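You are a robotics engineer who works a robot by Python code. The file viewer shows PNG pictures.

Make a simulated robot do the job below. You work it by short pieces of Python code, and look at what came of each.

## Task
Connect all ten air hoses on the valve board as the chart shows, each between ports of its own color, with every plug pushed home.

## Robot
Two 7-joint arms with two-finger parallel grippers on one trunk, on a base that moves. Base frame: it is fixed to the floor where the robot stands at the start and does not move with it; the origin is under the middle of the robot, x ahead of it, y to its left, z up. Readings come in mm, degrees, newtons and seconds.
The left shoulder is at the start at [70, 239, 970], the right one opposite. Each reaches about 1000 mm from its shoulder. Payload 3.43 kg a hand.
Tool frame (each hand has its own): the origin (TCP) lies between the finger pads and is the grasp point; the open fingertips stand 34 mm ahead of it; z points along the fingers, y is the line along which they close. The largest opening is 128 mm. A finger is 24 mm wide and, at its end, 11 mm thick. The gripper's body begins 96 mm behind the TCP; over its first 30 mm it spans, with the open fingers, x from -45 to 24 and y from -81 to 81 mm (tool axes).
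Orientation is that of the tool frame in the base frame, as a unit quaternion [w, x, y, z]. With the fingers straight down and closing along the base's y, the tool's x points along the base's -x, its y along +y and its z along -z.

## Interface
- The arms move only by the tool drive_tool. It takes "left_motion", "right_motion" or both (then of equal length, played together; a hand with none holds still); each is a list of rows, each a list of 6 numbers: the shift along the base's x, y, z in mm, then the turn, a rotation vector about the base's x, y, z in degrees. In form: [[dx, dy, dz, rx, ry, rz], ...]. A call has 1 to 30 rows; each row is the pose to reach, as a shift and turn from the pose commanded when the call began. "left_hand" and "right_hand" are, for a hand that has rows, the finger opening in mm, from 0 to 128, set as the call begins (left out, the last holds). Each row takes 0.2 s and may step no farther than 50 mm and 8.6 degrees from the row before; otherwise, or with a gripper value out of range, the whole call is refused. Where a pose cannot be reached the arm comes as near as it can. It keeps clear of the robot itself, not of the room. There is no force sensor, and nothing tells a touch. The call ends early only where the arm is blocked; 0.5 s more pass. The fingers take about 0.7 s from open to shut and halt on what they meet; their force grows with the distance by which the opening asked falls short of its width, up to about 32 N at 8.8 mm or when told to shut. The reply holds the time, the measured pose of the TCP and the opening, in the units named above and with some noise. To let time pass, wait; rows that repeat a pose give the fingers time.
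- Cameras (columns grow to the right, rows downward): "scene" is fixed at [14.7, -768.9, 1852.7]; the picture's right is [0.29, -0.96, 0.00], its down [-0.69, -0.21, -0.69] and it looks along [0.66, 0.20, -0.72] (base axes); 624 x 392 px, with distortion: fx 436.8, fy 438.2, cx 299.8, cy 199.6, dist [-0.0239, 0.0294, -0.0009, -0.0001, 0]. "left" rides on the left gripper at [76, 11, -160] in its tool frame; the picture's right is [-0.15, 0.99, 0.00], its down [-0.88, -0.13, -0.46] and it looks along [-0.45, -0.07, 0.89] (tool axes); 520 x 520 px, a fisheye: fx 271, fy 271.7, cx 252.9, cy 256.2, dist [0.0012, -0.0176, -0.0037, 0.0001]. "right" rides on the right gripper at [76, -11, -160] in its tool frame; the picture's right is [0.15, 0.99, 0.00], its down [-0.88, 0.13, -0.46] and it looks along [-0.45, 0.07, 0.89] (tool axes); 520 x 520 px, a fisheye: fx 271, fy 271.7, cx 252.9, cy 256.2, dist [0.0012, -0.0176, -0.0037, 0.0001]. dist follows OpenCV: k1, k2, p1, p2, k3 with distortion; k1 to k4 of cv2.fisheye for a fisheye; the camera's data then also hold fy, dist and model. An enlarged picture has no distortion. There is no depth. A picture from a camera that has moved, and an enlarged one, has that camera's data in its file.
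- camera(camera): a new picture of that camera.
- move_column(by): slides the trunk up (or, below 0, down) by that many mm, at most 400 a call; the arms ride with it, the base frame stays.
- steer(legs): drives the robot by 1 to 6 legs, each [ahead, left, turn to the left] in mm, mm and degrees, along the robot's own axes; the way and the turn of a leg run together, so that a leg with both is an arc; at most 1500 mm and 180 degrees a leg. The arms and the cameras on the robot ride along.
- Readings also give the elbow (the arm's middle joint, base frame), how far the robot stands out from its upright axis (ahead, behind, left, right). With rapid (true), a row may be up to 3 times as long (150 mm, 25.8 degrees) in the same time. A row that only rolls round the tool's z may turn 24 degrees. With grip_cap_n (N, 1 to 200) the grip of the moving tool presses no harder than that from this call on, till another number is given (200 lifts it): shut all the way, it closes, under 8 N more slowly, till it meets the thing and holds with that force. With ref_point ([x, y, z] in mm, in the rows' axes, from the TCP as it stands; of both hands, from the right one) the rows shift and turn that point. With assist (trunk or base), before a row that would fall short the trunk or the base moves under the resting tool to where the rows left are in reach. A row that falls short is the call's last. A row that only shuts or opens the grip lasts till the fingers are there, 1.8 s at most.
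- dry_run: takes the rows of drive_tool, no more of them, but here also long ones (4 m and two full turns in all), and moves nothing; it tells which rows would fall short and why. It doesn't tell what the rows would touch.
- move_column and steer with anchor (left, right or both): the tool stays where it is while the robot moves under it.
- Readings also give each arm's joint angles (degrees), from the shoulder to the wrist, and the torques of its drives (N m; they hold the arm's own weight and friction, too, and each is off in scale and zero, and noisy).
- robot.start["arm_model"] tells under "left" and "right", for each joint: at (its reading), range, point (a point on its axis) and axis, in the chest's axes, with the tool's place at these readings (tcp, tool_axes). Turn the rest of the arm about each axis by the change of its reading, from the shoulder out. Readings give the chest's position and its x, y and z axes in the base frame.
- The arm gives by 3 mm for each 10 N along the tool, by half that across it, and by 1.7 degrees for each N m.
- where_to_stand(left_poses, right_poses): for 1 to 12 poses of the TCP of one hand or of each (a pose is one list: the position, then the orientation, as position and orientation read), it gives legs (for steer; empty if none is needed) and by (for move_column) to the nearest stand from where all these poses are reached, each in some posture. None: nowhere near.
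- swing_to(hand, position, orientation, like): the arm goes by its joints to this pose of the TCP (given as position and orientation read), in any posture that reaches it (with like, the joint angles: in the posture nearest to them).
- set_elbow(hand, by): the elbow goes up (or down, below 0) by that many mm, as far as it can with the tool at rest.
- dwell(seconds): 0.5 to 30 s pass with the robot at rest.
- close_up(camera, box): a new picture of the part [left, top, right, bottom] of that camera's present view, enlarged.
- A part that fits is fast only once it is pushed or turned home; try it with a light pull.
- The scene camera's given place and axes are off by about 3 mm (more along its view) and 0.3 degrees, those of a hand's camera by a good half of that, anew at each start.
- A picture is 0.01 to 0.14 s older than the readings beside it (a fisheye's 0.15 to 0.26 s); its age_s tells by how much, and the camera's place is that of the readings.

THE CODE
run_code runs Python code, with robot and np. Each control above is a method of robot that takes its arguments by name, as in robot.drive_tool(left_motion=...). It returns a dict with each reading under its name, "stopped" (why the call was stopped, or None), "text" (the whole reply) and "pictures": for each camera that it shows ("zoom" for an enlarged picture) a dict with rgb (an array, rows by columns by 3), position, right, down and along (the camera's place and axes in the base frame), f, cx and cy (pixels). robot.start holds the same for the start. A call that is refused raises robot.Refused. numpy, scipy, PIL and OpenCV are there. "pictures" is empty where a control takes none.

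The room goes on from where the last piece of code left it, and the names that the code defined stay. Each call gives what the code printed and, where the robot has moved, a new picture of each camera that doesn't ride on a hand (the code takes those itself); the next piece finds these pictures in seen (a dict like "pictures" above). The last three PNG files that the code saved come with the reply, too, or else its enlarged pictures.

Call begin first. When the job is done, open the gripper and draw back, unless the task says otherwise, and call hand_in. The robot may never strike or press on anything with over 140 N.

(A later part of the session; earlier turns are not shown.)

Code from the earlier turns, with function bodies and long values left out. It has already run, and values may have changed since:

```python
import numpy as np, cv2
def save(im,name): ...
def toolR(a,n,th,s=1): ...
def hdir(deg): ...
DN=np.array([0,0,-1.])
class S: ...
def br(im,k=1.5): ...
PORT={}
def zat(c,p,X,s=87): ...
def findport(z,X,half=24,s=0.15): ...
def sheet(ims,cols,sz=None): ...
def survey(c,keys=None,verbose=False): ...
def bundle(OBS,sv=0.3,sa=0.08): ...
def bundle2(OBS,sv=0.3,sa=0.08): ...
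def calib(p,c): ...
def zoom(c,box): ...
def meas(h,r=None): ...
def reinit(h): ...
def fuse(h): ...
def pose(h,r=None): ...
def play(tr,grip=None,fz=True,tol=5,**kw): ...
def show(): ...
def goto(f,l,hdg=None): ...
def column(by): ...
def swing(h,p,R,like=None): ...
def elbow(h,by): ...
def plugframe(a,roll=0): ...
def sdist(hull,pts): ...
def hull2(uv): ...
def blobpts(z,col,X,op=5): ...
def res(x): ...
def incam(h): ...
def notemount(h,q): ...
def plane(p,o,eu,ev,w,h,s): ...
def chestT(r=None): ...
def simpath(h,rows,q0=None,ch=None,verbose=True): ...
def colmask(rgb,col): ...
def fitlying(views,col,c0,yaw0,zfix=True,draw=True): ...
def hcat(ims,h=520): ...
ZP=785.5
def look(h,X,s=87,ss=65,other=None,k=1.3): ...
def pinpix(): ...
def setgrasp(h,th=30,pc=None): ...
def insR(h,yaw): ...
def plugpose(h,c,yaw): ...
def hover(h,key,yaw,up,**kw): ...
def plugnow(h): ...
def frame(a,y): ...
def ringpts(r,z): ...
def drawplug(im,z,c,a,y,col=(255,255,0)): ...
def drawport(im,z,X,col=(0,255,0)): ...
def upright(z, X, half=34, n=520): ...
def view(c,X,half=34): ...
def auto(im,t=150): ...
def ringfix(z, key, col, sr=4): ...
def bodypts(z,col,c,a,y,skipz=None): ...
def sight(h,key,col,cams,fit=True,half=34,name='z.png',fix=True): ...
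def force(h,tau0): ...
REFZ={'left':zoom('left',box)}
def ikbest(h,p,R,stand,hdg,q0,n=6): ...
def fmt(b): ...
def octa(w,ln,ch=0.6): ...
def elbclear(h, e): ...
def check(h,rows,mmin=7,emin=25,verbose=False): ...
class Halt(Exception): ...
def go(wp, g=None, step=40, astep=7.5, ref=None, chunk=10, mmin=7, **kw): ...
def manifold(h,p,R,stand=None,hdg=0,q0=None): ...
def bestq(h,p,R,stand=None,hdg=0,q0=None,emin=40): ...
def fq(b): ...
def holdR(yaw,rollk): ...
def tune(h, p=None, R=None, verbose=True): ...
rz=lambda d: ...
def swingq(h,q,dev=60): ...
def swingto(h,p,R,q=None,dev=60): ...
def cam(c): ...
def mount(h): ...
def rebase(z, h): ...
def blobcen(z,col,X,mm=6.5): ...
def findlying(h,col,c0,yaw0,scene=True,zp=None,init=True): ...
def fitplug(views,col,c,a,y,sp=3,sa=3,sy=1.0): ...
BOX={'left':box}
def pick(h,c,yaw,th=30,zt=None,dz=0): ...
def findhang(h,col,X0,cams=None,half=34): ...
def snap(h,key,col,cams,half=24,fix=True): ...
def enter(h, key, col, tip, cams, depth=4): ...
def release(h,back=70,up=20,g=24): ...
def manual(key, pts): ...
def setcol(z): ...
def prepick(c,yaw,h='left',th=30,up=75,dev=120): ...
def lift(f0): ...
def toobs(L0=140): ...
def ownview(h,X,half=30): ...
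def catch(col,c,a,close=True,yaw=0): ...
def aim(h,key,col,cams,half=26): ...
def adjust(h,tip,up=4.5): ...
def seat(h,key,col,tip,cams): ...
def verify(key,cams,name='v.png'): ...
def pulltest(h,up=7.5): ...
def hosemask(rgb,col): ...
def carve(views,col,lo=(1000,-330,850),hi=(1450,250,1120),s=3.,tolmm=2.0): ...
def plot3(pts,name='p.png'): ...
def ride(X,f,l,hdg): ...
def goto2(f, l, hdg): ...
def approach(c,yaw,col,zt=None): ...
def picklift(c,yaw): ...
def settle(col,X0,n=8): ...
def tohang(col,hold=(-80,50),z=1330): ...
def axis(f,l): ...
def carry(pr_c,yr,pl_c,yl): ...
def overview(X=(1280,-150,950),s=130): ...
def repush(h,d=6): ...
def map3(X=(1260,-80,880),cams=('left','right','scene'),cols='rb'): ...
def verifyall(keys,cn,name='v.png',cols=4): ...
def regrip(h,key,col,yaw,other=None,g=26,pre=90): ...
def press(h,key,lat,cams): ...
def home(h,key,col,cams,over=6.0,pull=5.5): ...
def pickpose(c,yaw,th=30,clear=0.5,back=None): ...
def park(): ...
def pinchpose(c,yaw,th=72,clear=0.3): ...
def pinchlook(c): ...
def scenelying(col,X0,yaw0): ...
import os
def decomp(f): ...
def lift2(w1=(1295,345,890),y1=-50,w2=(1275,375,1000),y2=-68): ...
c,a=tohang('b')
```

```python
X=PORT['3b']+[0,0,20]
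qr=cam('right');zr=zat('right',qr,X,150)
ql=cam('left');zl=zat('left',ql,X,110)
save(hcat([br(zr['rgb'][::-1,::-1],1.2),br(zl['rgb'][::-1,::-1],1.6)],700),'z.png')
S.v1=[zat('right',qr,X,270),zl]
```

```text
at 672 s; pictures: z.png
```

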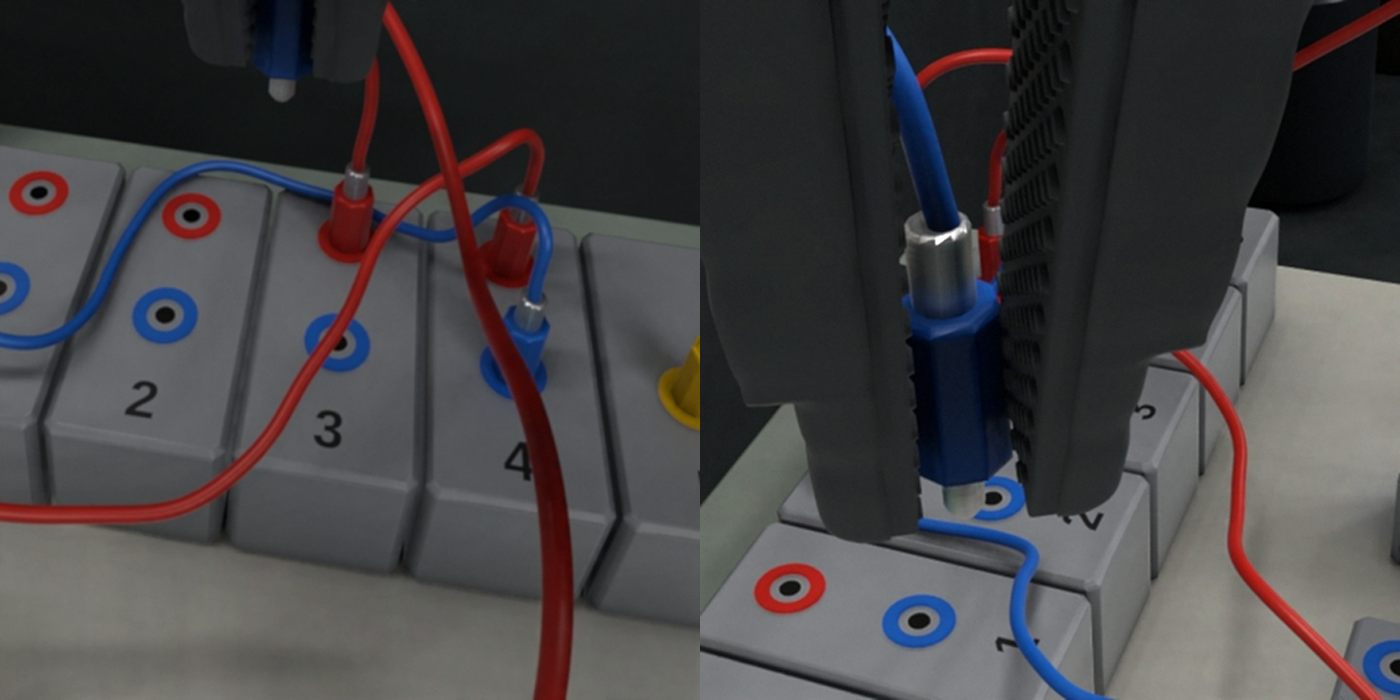

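```python
def both(pr=None,yr=0,pl=None,yl=-50,step=25,**kw):
    wp={}
    if pr is not None: wp['right']=[plugpose('right',pr,yr)]
    if pl is not None: wp['left']=[plugpose('left',pl,yl)]
    go(wp,ref=dict(S.pc),step=step,**kw)
both([1295,-45,1000],0,[1270,170,1020],-50)
qr=cam('right');ql=cam('left');X=np.array([1270,-130,900.])
vs=[S.v1[0],zat('right',qr,X,270),zat('left',ql,X,200)]
def map3v(vs,cols='rb',lo=(1040,-300,848),hi=(1440,200,1080)):
    pts={col:carve(vs,col,lo=lo,hi=hi,s=2.5,tolmm=1.8) for col in cols}
    im=np.full((840,1040,3),255,np.uint8)
    for k,p in PORT.items():
        c=(int(2*(220-p[1])),int(2*(1450-p[0])));cv2.circle(im,c,21,(120,120,120),1);cv2.putText(im,k,(c[0]+22,c[1]+4),0,0.5,(0,0,0),1)
    jet=lambda t:tuple(int(x) for x in cv2.applyColorMap(np.uint8([[255*np.clip(t,0,1)]]),cv2.COLORMAP_JET)[0,0][::-1])
    for col,g in pts.items():
        for p in g[np.argsort(g[:,2])]: cv2.circle(im,(int(2*(220-p[1])),int(2*(1450-p[0]))),3,jet((p[2]-850)/150),-1)
    for z in range(850,1001,25): cv2.circle(im,(990,400-2*(z-850)),6,jet((z-850)/150),-1);cv2.putText(im,str(z),(1000,404-2*(z-850)),0,0.4,(0,0,0),1)
    save(im,'p.png');return pts
pts=map3v(vs,'r')
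save(hcat([br(v['rgb'][::-1,::-1],1.3) for v in vs]),'s.png');show()
```

```text
left [1256.   184.6 1046.7] z [0.32, -0.38, -0.87] gap 12.1 q [ 42.  29. -48. 106.  50. -81.   4.] elb [ 971.  522. 1152.]
right [1277.3  -45.4 1027. ] z [0.5, 0.0, -0.87] gap 12.0 q [ 46.  30. -60. 108.  29. -90.  60.] elb [ 981. -328. 1168.]
t 673.6 chest [ 627.6   98.8 1421.3] hd -45.1
at 674 s; pictures: scene, p.png, s.png
```

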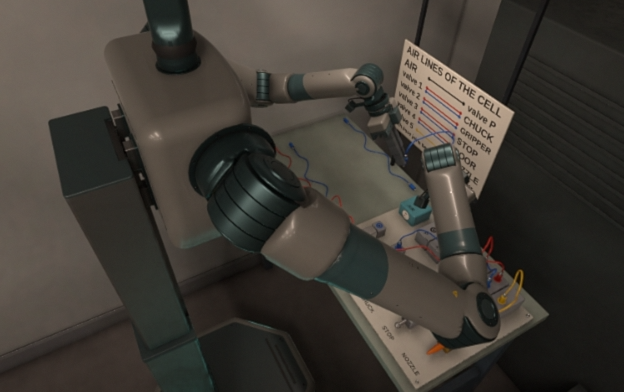

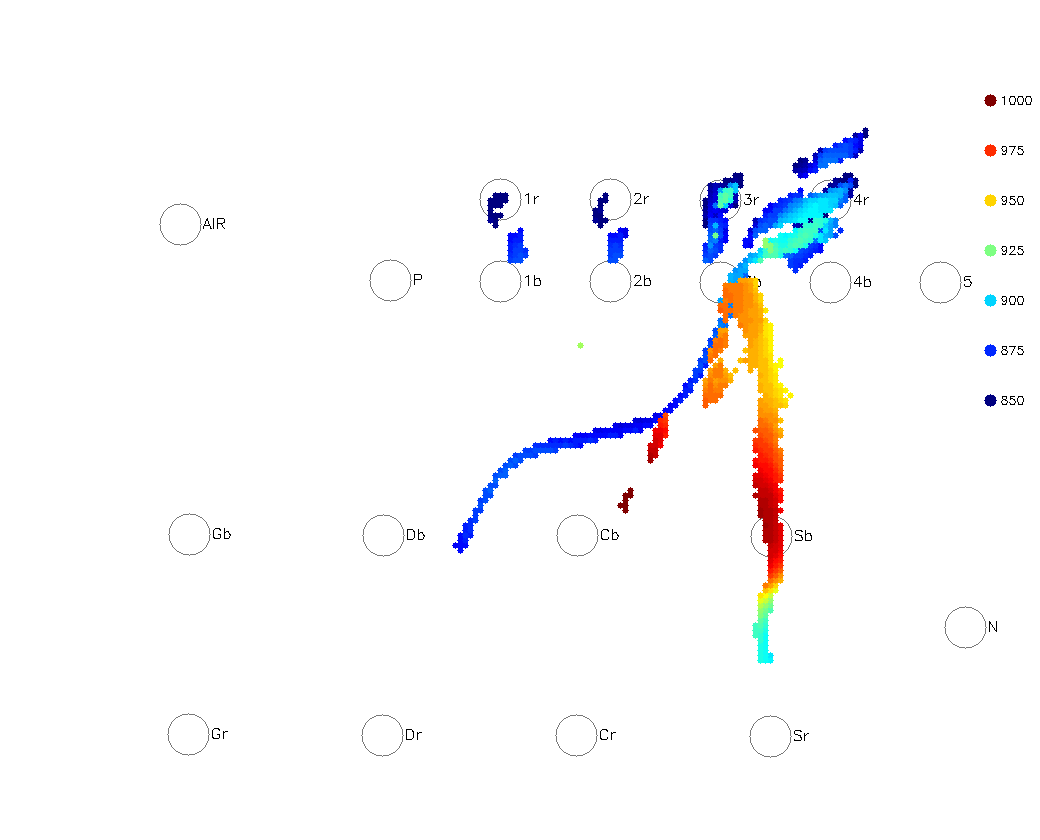

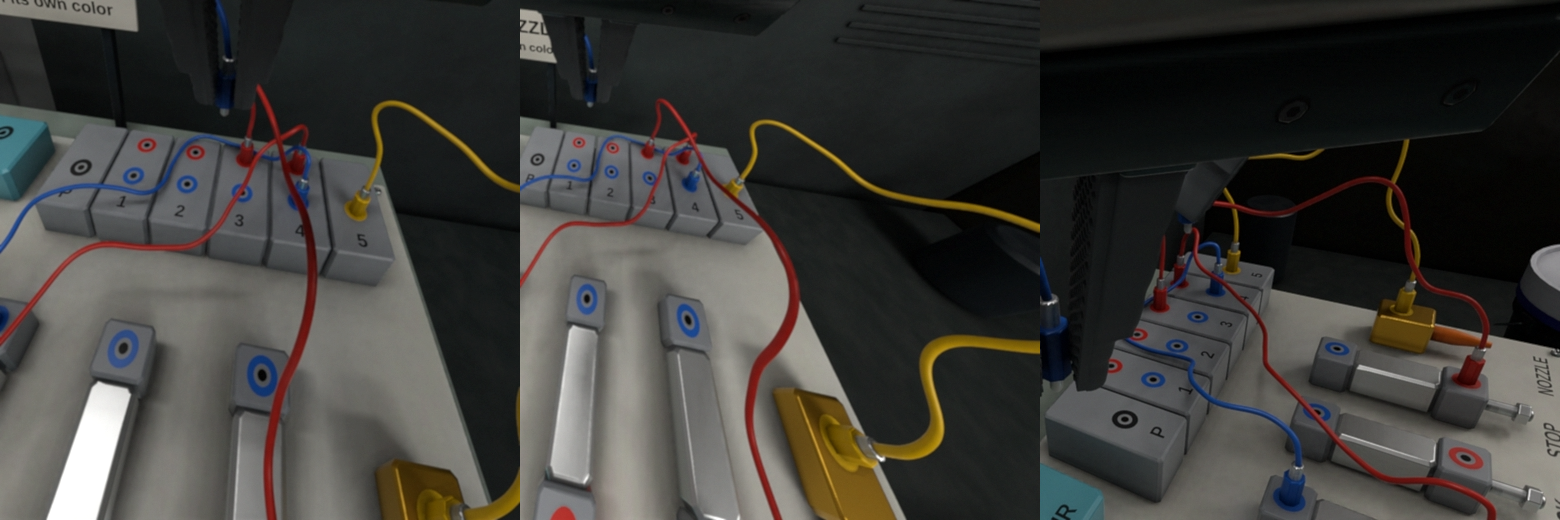

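```python
X=PORT['3b']
both([X[0],-60,920],0,[1275,150,1000],-50)
both([X[0],-100,885],0,[1280,110,990],-50,step=15)
both([X[0],-104,X[2]+22+10],0,step=10)
both(X+[0,0,22+9],0,[1280,90,990],-50,step=8)
aim('right','3b','b',['right','left']);os.replace('z.png','e.png');overview((1280,-120,900),110);show()
```

```text
right ring 0.76 hole px [278. 380.]
left ring 0.79 hole px [253. 389.]
cmd tip [0.2 0.3 9. ]
left [1267.6  107.  1015.6] z [0.33, -0.38, -0.86] gap 12.1 q [ 43.  20. -52. 100.  43. -79.   6.] elb [ 989.  454. 1132.]
right [1291.6 -138.6  900.2] z [0.5, -0.0, -0.87] gap 11.9 q [ 38.  36. -61.  94.  26. -68.  54.] elb [ 929. -372. 1148.]
t 678.9 chest [ 627.4   97.2 1420.6] hd -45.1
at 679 s; pictures: scene, e.png, s.png
```

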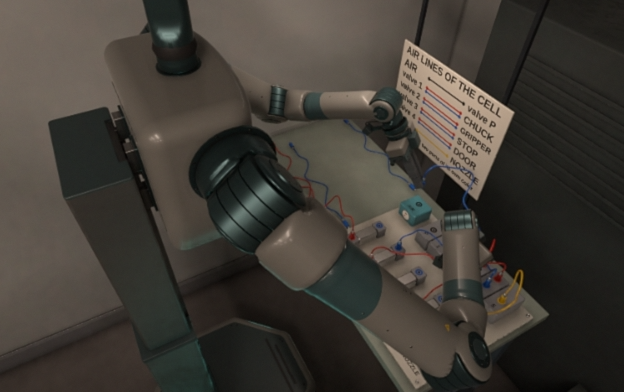

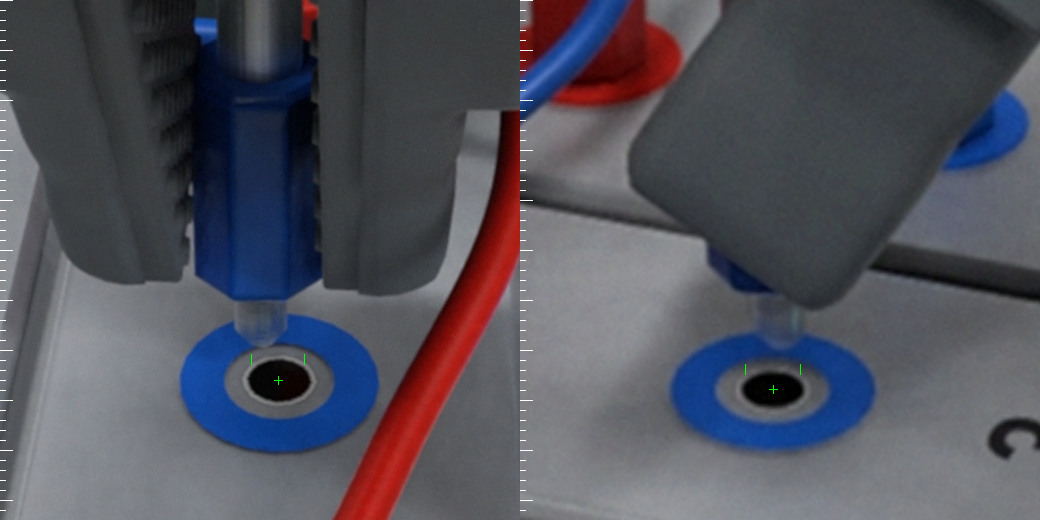

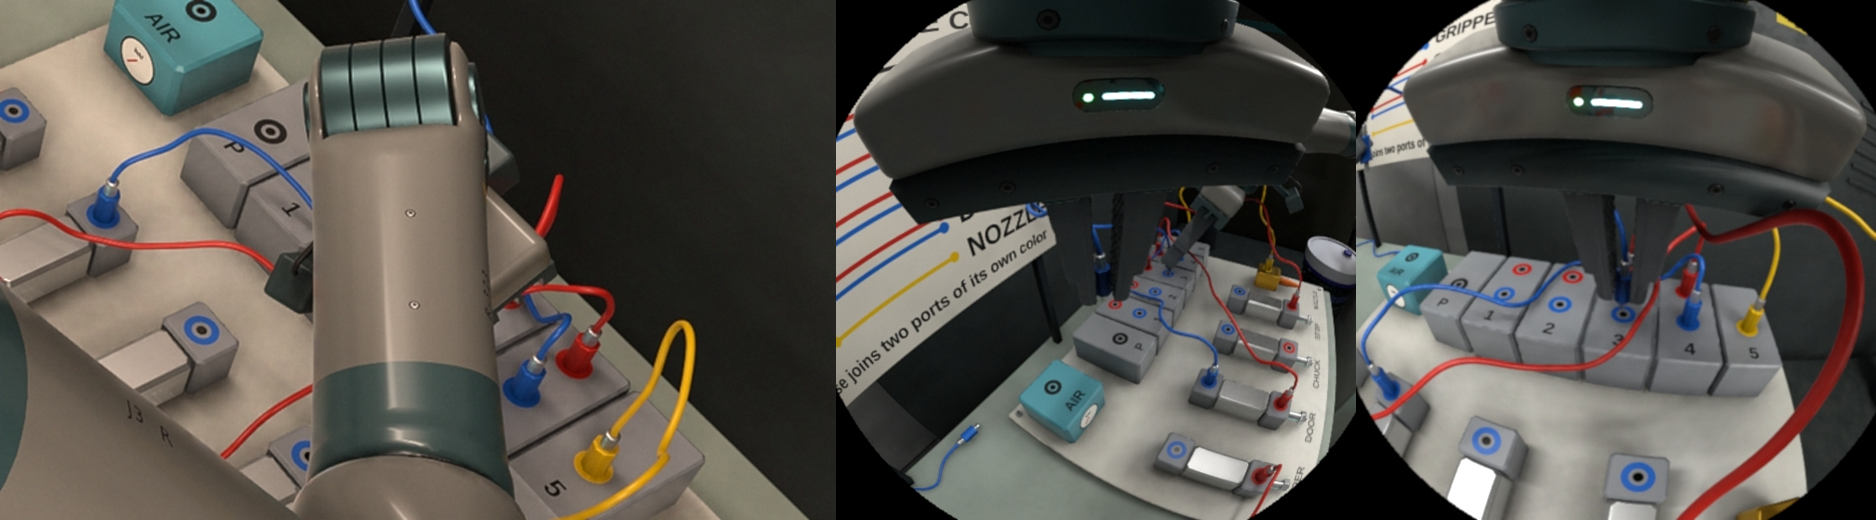

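```python
tip=manual('3b',[(261,348,279,380),(780,349,773,389)])
adjust('right',tip,4.5);aim('right','3b','b',['right','left'])
```

```text
tip [-1.4  1.8  6.8] [0.12, 0.12]
right ring 0.76 hole px [255. 376.]
left ring 0.76 hole px [250. 391.]
cmd tip [ 1.6 -1.5  6.6]
at 680 s; pictures: scene, z.png
```

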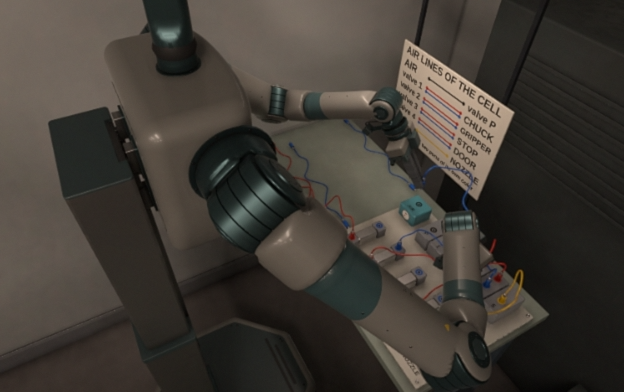

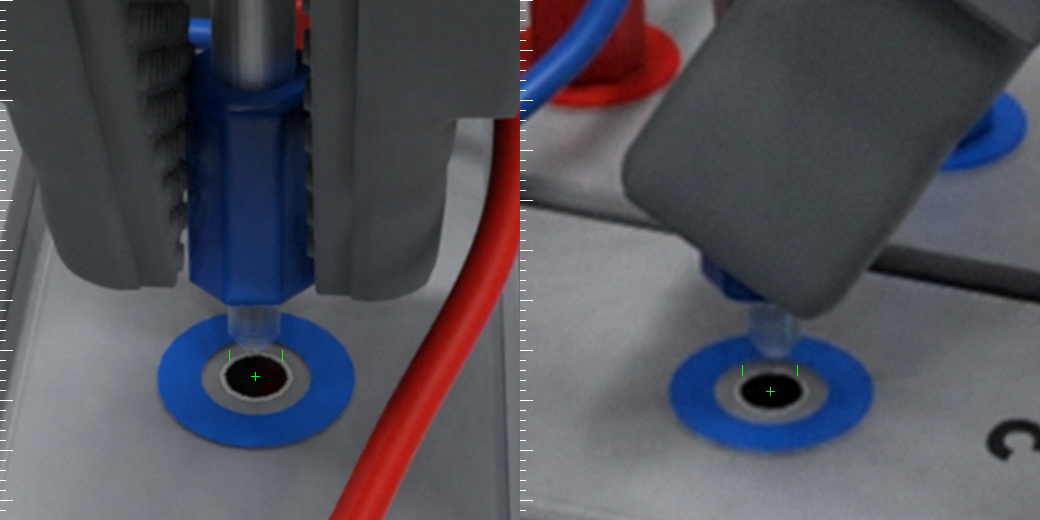

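```python
tip=manual('3b',[(254,353,256,377),(775,359,771,391)])
seat('right','3b','b',tip,['right','left'])
```

```text
tip [-0.5  0.2  4.8] [0.01, 0.01]
enter: meas-cmd [0.8 1.6 1.6] force [ 0.5 -0.5 -1.9]
push: meas-cmd [-1.6  1.8  6.1] force [  3.1  -0.4 -13.4] gap 11.9
pull: moved [ 0.6 -0.1  0.3] force [-3.2 -3.3  8.4]
push2: moved [0. 0. 0.] force [  3.   -0.4 -12.6]
face in tool [ 5.1 -0.2 43.8] expected [ 3.8  0.  42.8]
at 686 s; pictures: scene, e.png, z.png
```

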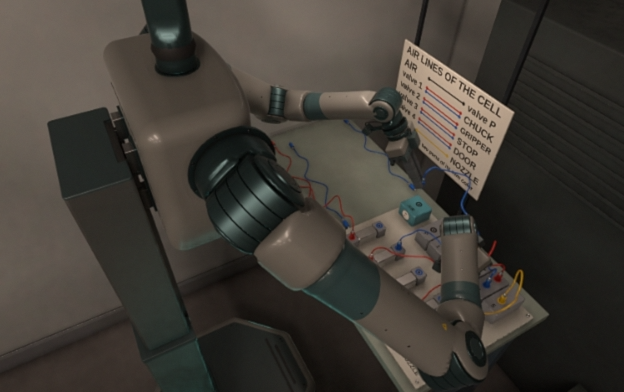

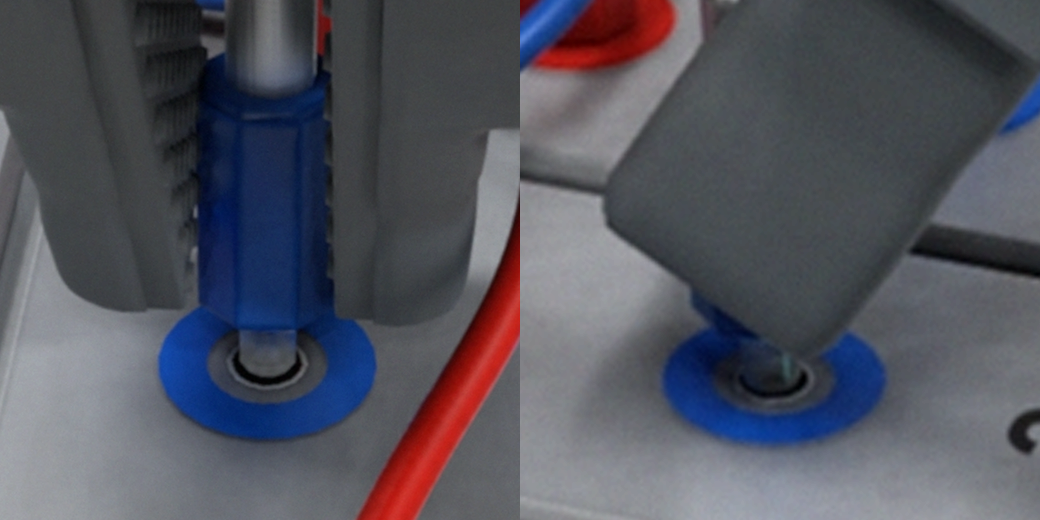

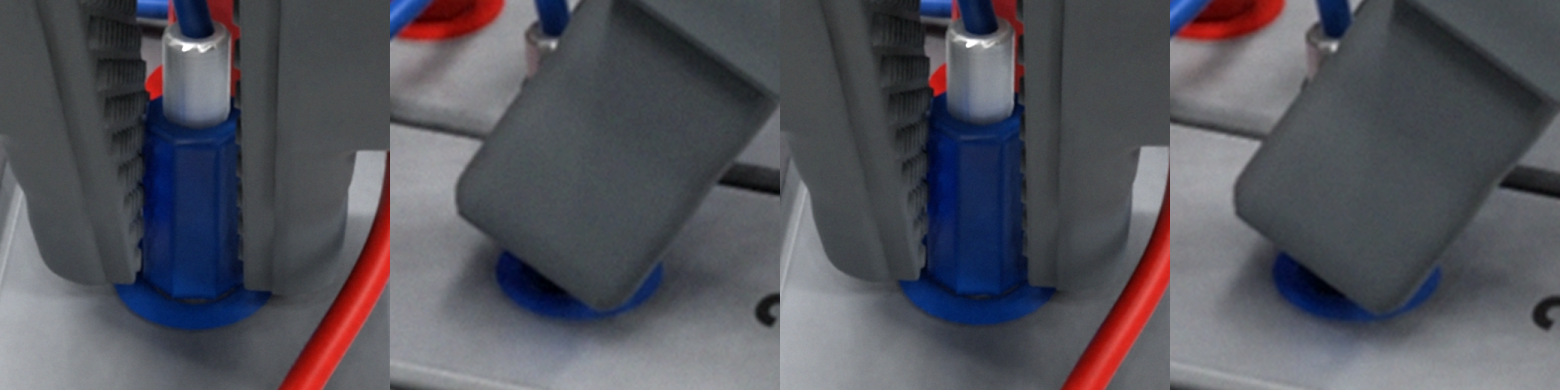

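```python
release('right',back=70,up=40)
p,R=pose('right')
go({'right':[([1215,-150,1090],toolR(DN,hdir(5),40))]})
verifyall(['3b','3r','4b','4r'],'right')
overview((1240,-120,900),120);show()
```

```text
left [1266.5  106.3 1014.8] z [0.33, -0.38, -0.86] gap 12.1 q [ 43.  20. -52.  99.  43. -79.   6.] elb [ 989.  454. 1132.]
right [1215.1 -149.2 1087.1] z [0.64, 0.06, -0.77] gap 24.0 q [ 42.  50. -56. 129.  28. -82.  59.] elb [ 899. -453. 1210.]
t 690.6 chest [ 626.5   97.4 1420.2] hd -45.1
at 691 s; pictures: scene, v.png, s.png
```

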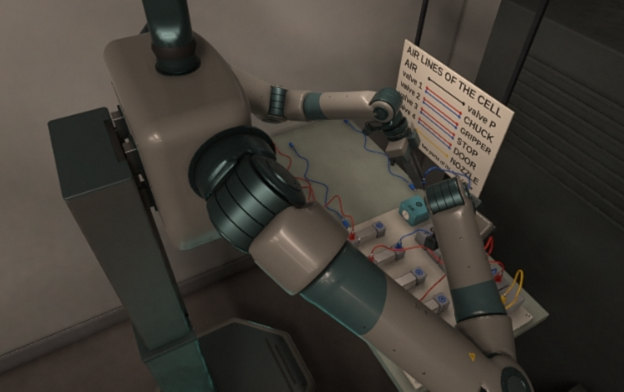

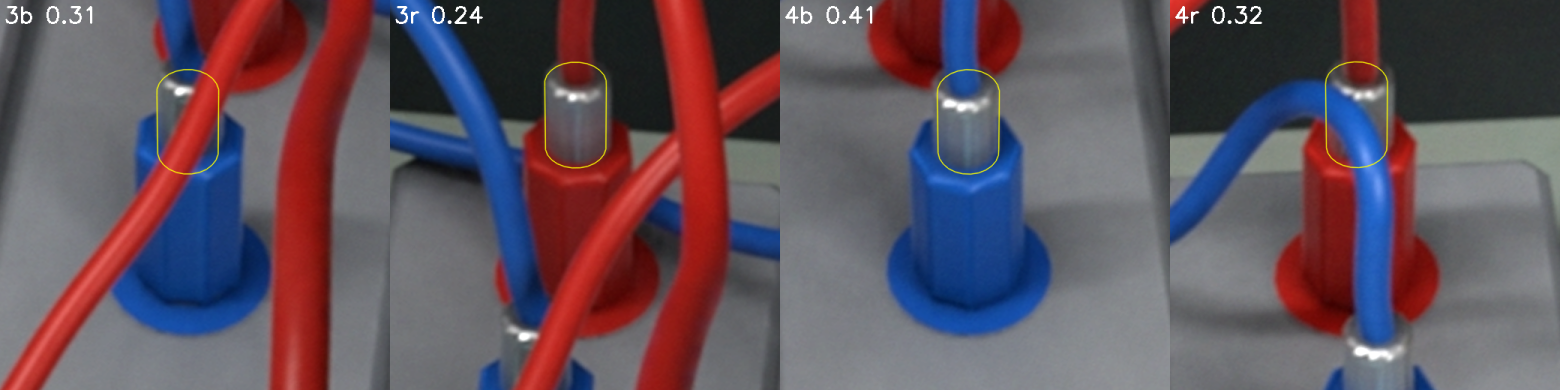

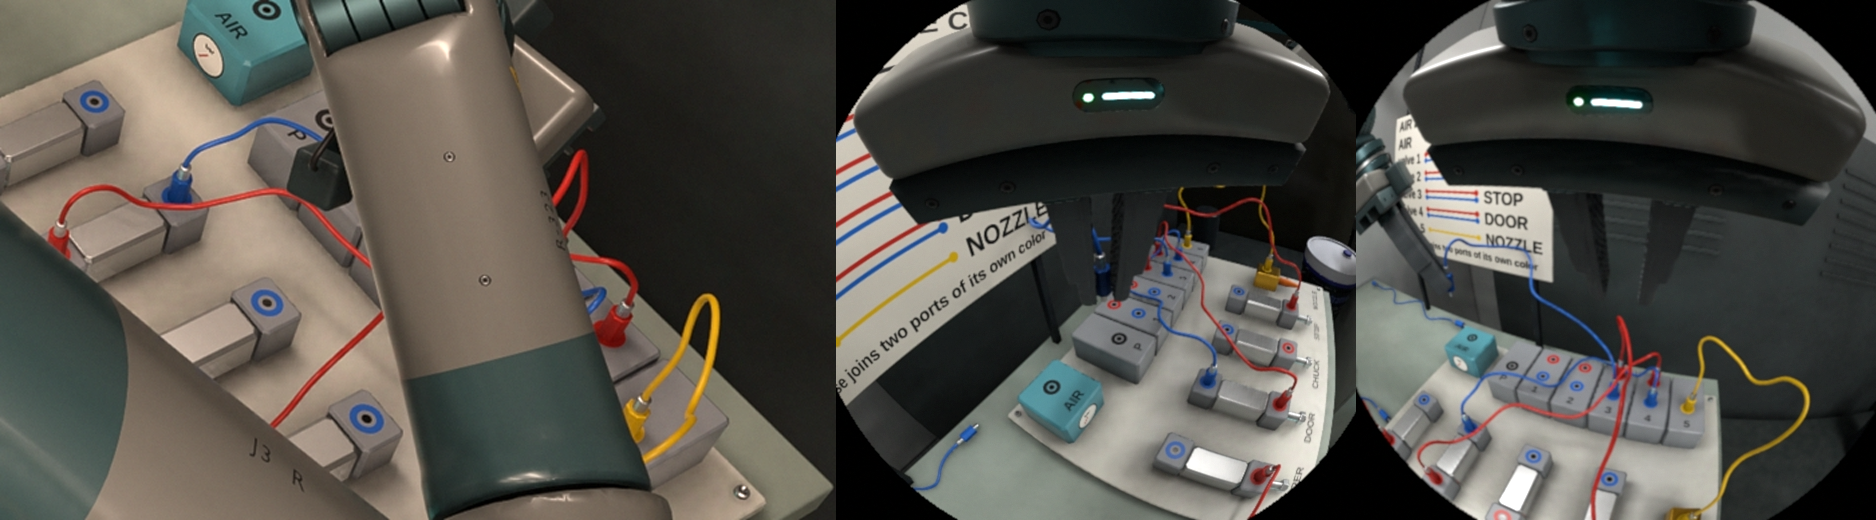

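```python
go({'right':[([1150,-290,1110],toolR(DN,hdir(35),45)),([1090,-380,1060],toolR(DN,hdir(55),45)),([1090,-385,970],toolR(DN,hdir(55),45))]},g={'right':128});show()
for yw in (-40,-50,-60,-70):
    p,R=plugpose('left',PORT['Sb']+[0,0,22],yw);print(yw,fq(bestq('left',p,R)))
overview((1240,-120,900),120)
```

```text
left [1266.4  106.2 1015. ] z [0.33, -0.38, -0.86] gap 12.1 q [ 43.  20. -52.  99.  43. -79.   6.] elb [ 989.  454. 1132.]
right [1088.4 -382.7  969.7] z [0.41, 0.58, -0.71] gap 127.8 q [ 24.  83. -64.  98. 140. -28. -90.] elb [ 731. -563. 1354.]
t 694.9 chest [ 625.9   95.2 1420.6] hd -45.1
-40 m=16 q=[ 49.  -7. -90.  73.  27. -62.  50.] elb=[1010.  249. 1143.]
-50 m=18 q=[ 49.  -5. -88.  73.  31. -58.  36.] elb=[1012.  263. 1141.]
-60 m=19 q=[ 50.  -4. -89.  72.  40. -54.  23.] elb=[1022.  273. 1151.]
-70 m=20 q=[ 52.  -3. -90.  69.  50. -50.   8.] elb=[1032.  276. 1162.]
at 695 s; pictures: scene, s.png
```

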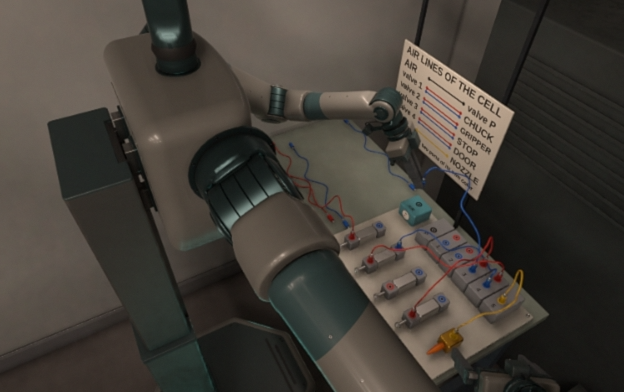

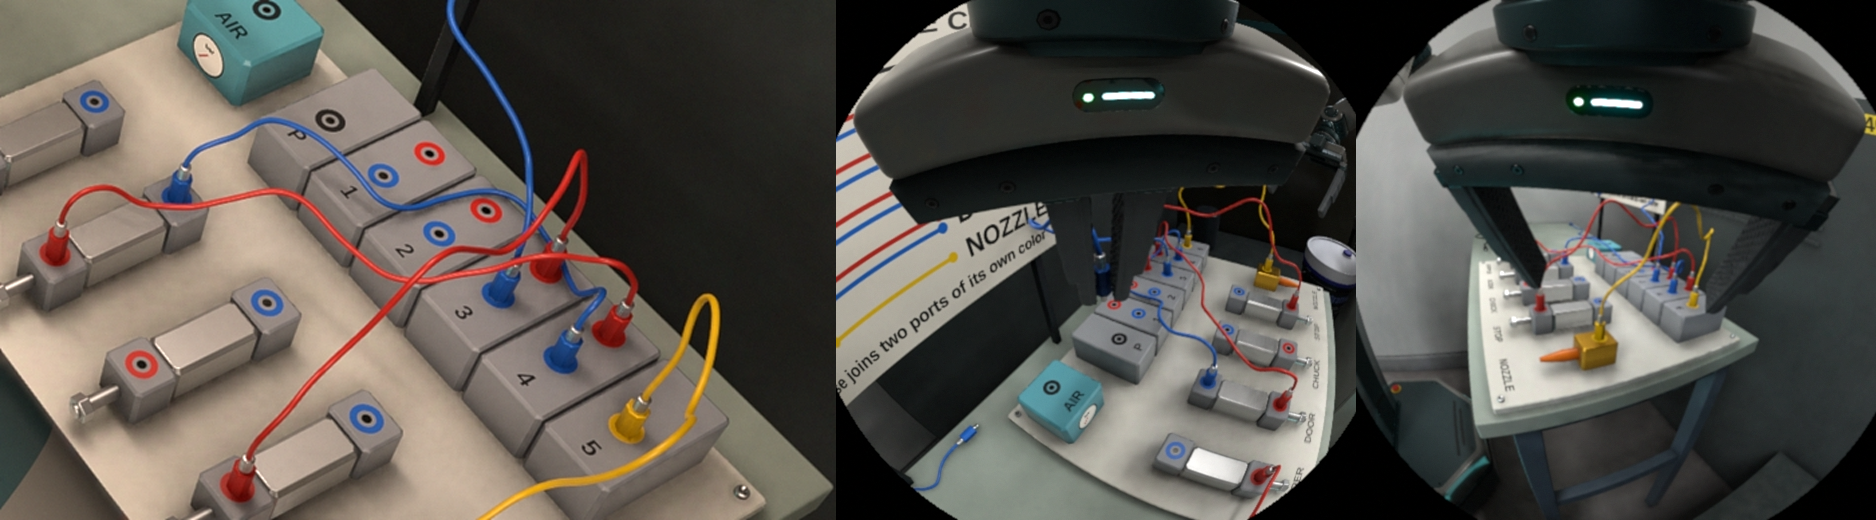

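```python
X=PORT['Sb']
go({'left':[plugpose('left',[1210,-30,1000],-55),plugpose('left',[1182,-105,930],-55)]},ref=dict(S.pc),step=25)
go({'left':[plugpose('left',[1182,-130,885],-55),plugpose('left',X+[0,0,22+8],-55)]},ref=dict(S.pc),step=12)
aim('left','Sb','b',['left','right','scene']);os.replace('z.png','e.png');overview((1240,-120,900),120);show()
```

```text
left ring 0.88 hole px [251. 372.]
right ring 0.43 hole px [276. 428.]
scene ring 0.48 hole px [260. 357.]
cmd tip [ 0.2 -0.1  8.2]
left [1171.  -149.6  886.3] z [0.29, -0.41, -0.87] gap 12.1 q [ 36.  -7. -67.  74.  23. -66.  13.] elb [ 952.  254. 1086.]
right [1088.4 -383.   969.4] z [0.4, 0.58, -0.71] gap 127.8 q [ 24.  83. -64.  98. 140. -28. -90.] elb [ 731. -564. 1356.]
t 701.4 chest [ 625.5   94.8 1420.4] hd -45.1
at 702 s; pictures: scene, e.png, s.png
```

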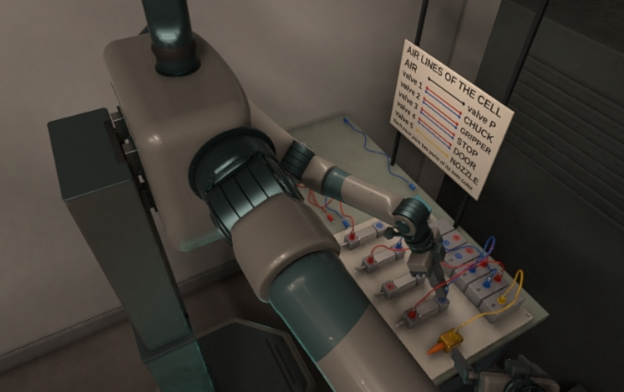

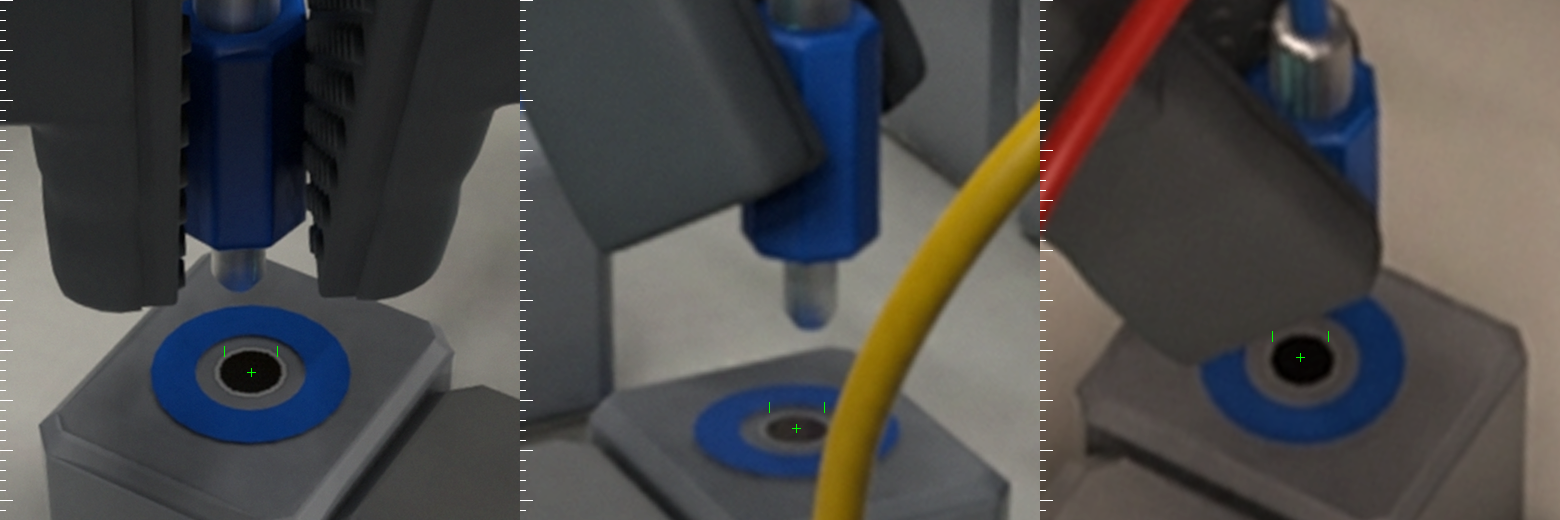

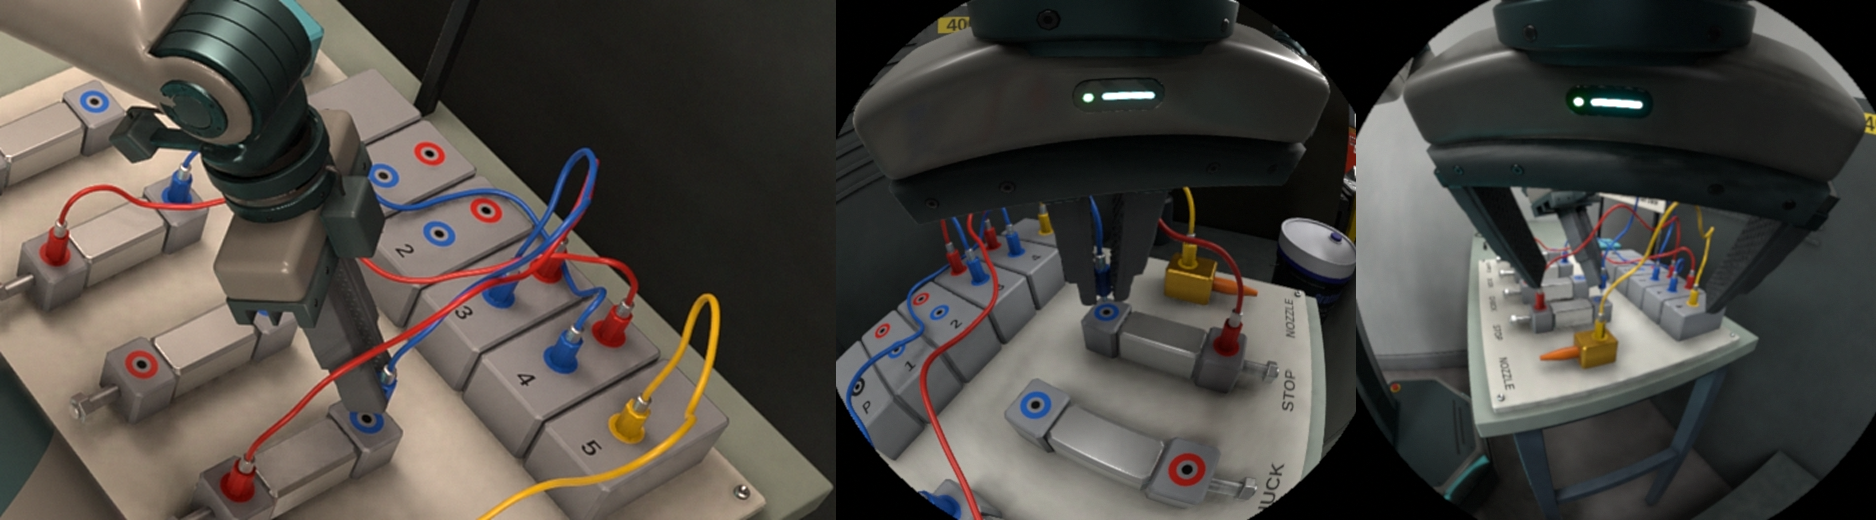

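```python
tip=manual('Sb',[(237,291,250,372),(810,329,797,429),None])
adjust('left',tip,4.5);aim('left','Sb','b',['left','right'])
```

```text
tip [ 1.5 -0.1 11.3] [0.08, 0.08]
left ring 0.61 hole px [246. 396.]
right ring 0.49 hole px [277. 428.]
cmd tip [-1.2 -0.   1.5]
at 703 s; pictures: scene, z.png
```

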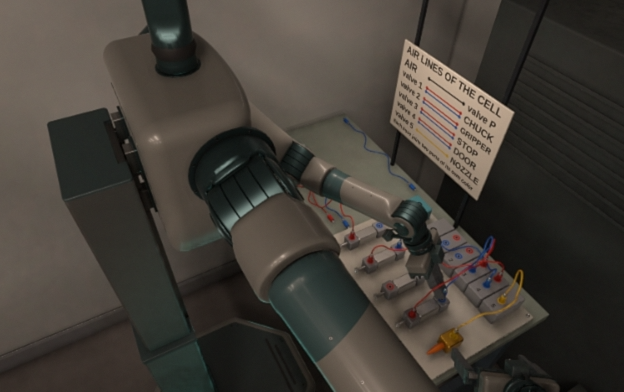

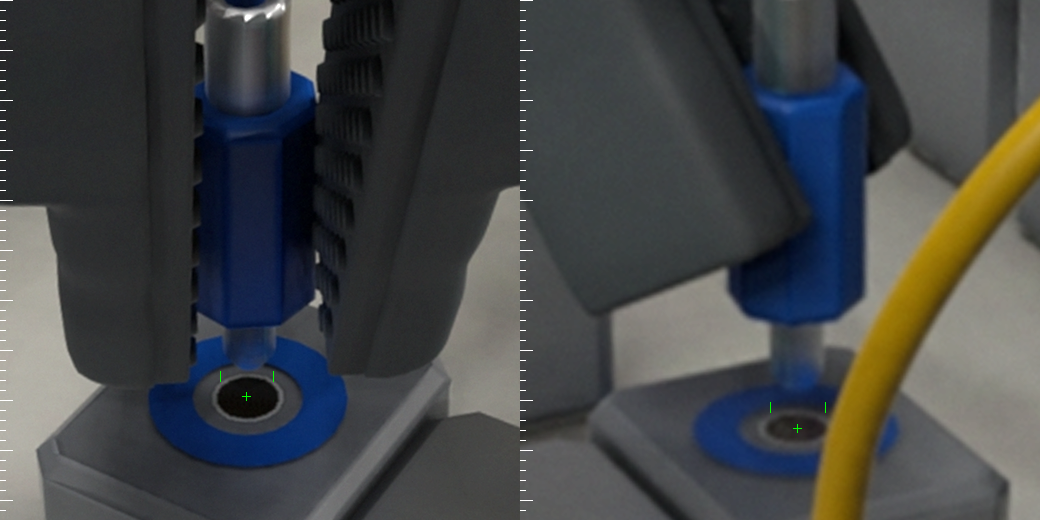

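```python
tip=manual('Sb',[(249,370,247,397),(796,392,797,429)])
seat('left','Sb','b',tip,['left','right'])
```

```text
tip [-0.2 -0.1  4.6] [0.0, 0.0]
enter: meas-cmd [ 1.6 -0.6  1.3] force [ 2.2  0.3 -4. ]
push: meas-cmd [-0.4  0.3  5.8] force [  4.2  -4.2 -13.6] gap 12.1
pull: moved [ 0.2 -0.2  0.2] force [-2.2  6.3  8.8]
push2: moved [-0.2  0.2 -0.1] force [  1.7  -2.4 -15.7]
face in tool [-0.9  0.9 41.1] expected [ 1.7 -0.  43.7]
at 709 s; pictures: scene, e.png, z.png
```

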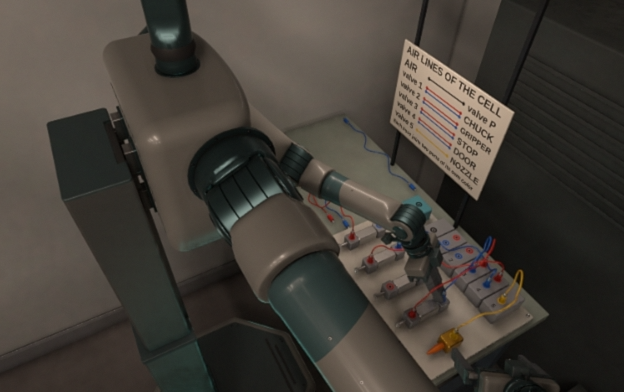

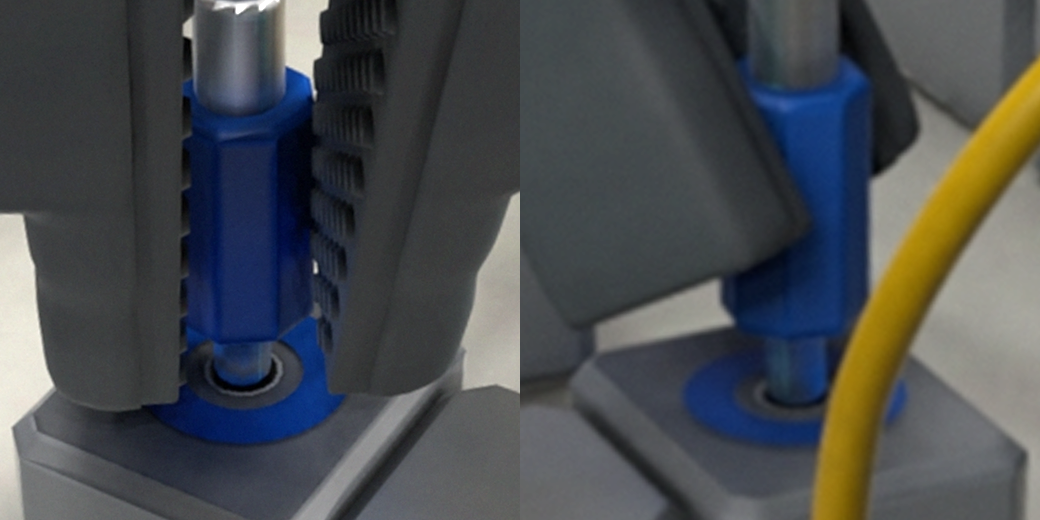

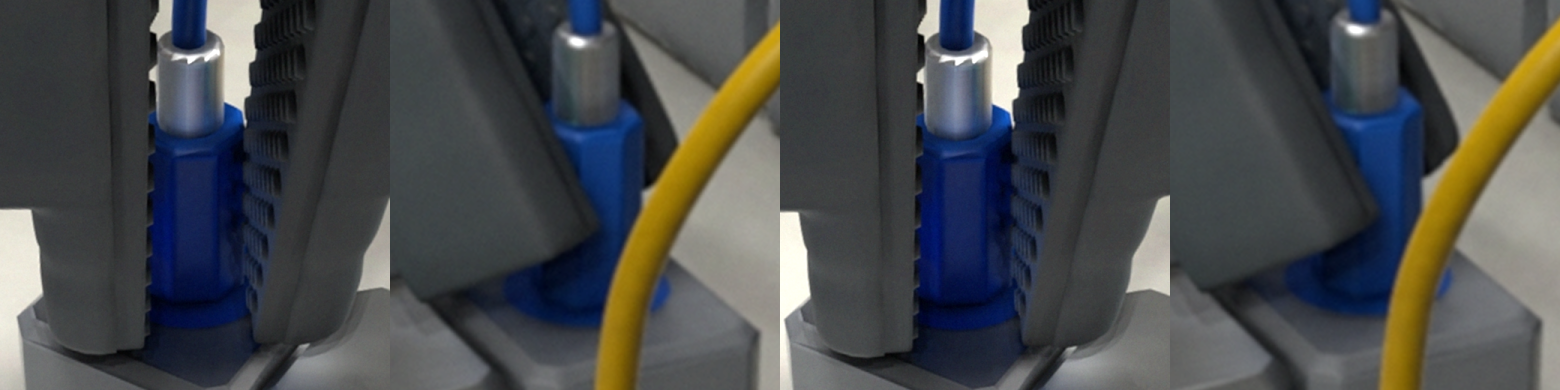

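```python
release('left',back=80,up=30)
verifyall(['Sb','Sr','N'],'right')
go({'left':[([1170,40,1050],toolR(DN,hdir(-55),35))]})
overview((1240,-80,900),130);show()
```

```text
left [1170.8   41.2 1048.4] z [0.33, -0.47, -0.82] gap 23.9 q [ 38.  17. -55. 115.  37. -84.  14.] elb [ 964.  436. 1102.]
right [1087.7 -382.5  969.2] z [0.41, 0.58, -0.71] gap 127.8 q [ 24.  83. -64.  98. 140. -28. -90.] elb [ 735. -565. 1355.]
t 713.9 chest [ 625.1   96.3 1420.4] hd -45.1
at 714 s; pictures: scene, v.png, s.png
```

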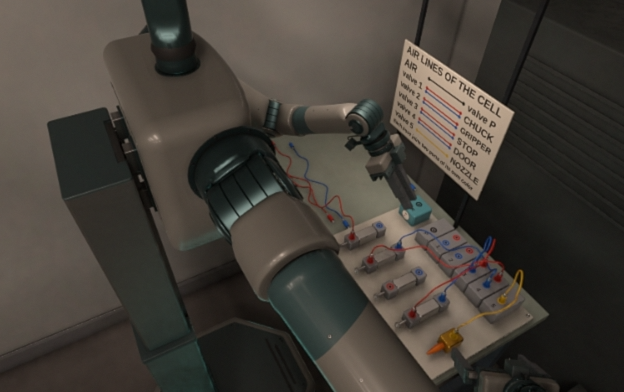

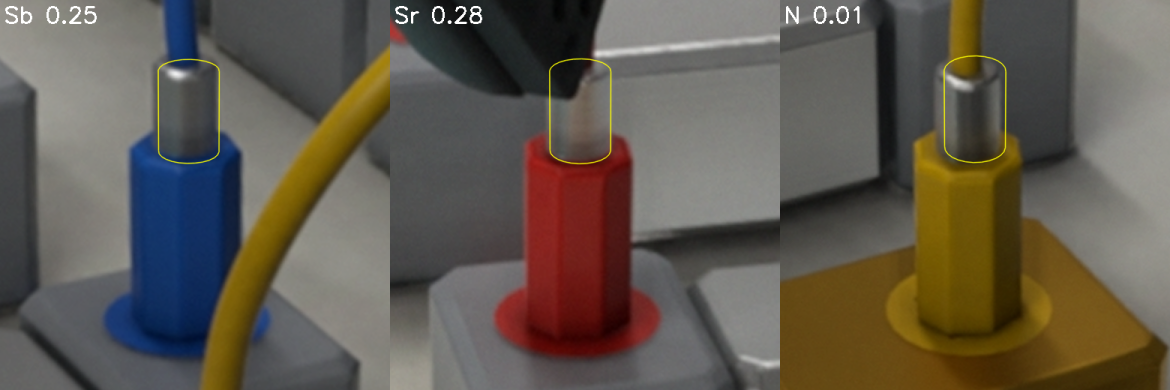

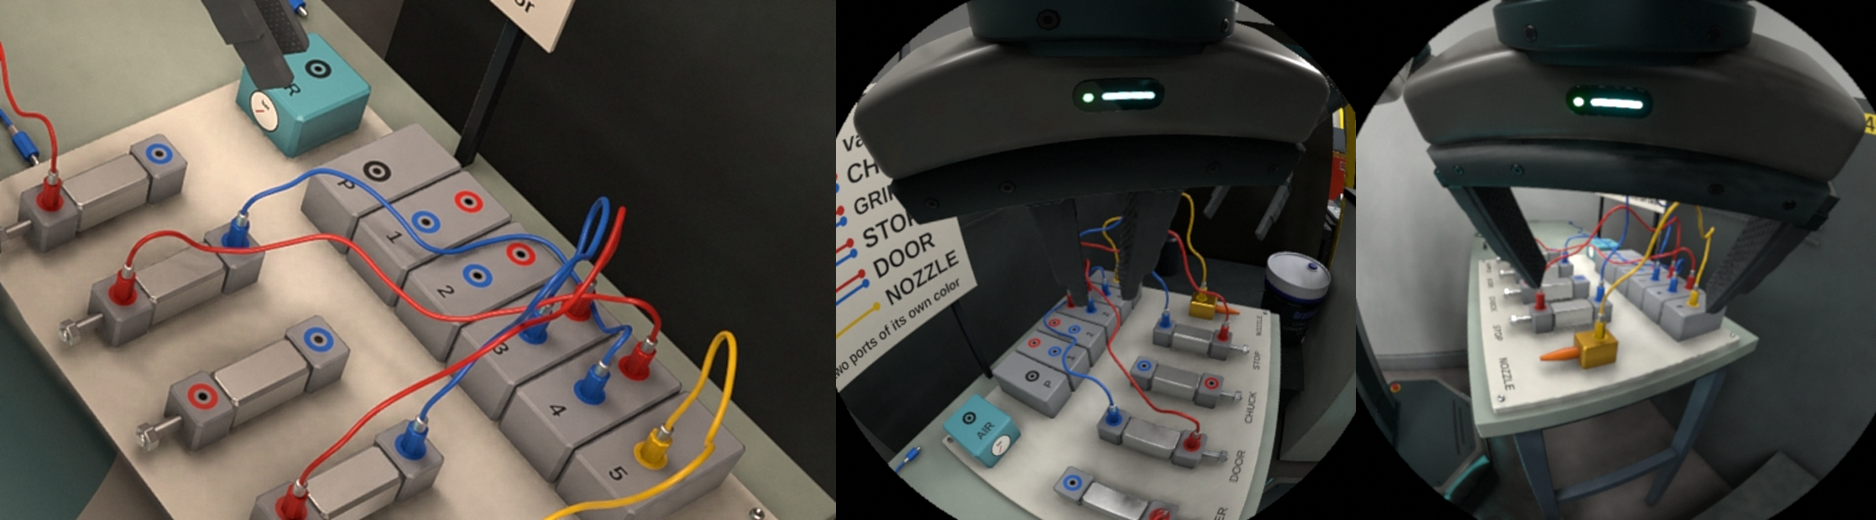

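```python
c0=np.array([1052,492,ZP])
for yw in (80,90):
    p,R=pickpose(c0,yw)
    for stand in ((625,96,1420),(625,193,1420),(625,193,1330),(625,193,1250),(560,193,1330)):
        print(yw,stand,fq(bestq('right',p,R,stand,0,[38,10,-9,56,-50,-89,-90])),'|',fq(bestq('right',p,R,stand,0,[38,10,-60,80,60,-70,-90])))
print(BOX, {k:type(v) for k,v in REFZ.items()})
print(robot.start['arm_model']['right']['range'])
```

```text
80 (625, 96, 1420) m=11 q=[  39.  -12. -103.   52.   25.   -3. -158.] elb=[ 945.  -19. 1096.] | m=11 q=[  39.  -12. -103.   52.   28.   -4. -161.] elb=[ 944.  -19. 1095.]
80 (625, 193, 1420) m=25 q=[  39.    2. -102.   70.   10.   -7. -146.] elb=[ 960.  -28. 1085.] | m=25 q=[  39.    2. -102.   70.   11.   -7. -146.] elb=[ 959.  -29. 1085.]
80 (625, 193, 1330) m=28 q=[  46.    6. -101.   87.   14.  -19. -144.] elb=[ 996.  -57. 1028.] | m=27 q=[  46.    6. -101.   87.   15.  -19. -145.] elb=[ 995.  -58. 1027.]
80 (625, 193, 1250) m=29 q=[  52.    7.  -99.   99.   18.  -28. -143.] elb=[1027.  -69.  982.] | m=26 q=[  51.    8.  -98.   99.   20.  -29. -146.] elb=[1021.  -70.  976.]
80 (560, 193, 1330) m=26 q=[  53.    3. -105.   78.   23.  -10. -146.] elb=[ 964.  -40. 1065.] | m=26 q=[  53.    3. -105.   78.   22.  -10. -144.] elb=[ 966.  -39. 1066.]
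90 (625, 96, 1420) m=9 q=[ 36. -14. -90.  45. 111. -18. 100.] elb=[ 932.   -8. 1090.] | m=9 q=[ 36. -14. -90.  45. 111. -18. 100.] elb=[ 932.   -8. 1090.]
90 (625, 193, 1420) m=24 q=[ 36.   1. -90.  64.  98. -17. 114.] elb=[ 944.  -23. 1073.] | m=24 q=[ 36.   1. -91.  64.  99. -17. 114.] elb=[ 947.  -23. 1075.]
90 (625, 193, 1330) m=26 q=[  56.    3. -113.   82.   24.   -6. -145.] elb=[1044.  -37. 1084.] | m=26 q=[  56.    3. -113.   82.   23.   -6. -145.] elb=[1044.  -37. 1084.]
90 (625, 193, 1250) m=27 q=[  63.    5. -110.   94.   28.  -14. -145.] elb=[1070.  -54. 1046.] | m=27 q=[  63.    5. -110.   94.   28.  -14. -145.] elb=[1070.  -54. 1046.]
90 (560, 193, 1330) m=25 q=[ 37.   2. -74.  71.  79. -33. 128.] elb=[893. -29. 993.] | none
{'left': [210, 190, 300, 280], 'right': [210, 190, 300, 280]} {'left': <class 'dict'>}
[[-66.0, 170.0], [-23.0, 147.0], [-147.0, 147.0], [2.0, 144.0], [-164.0, 164.0], [-115.0, 115.0], [-172.0, 172.0]]
at 714 s; pictures: none, as the robot has not moved
```

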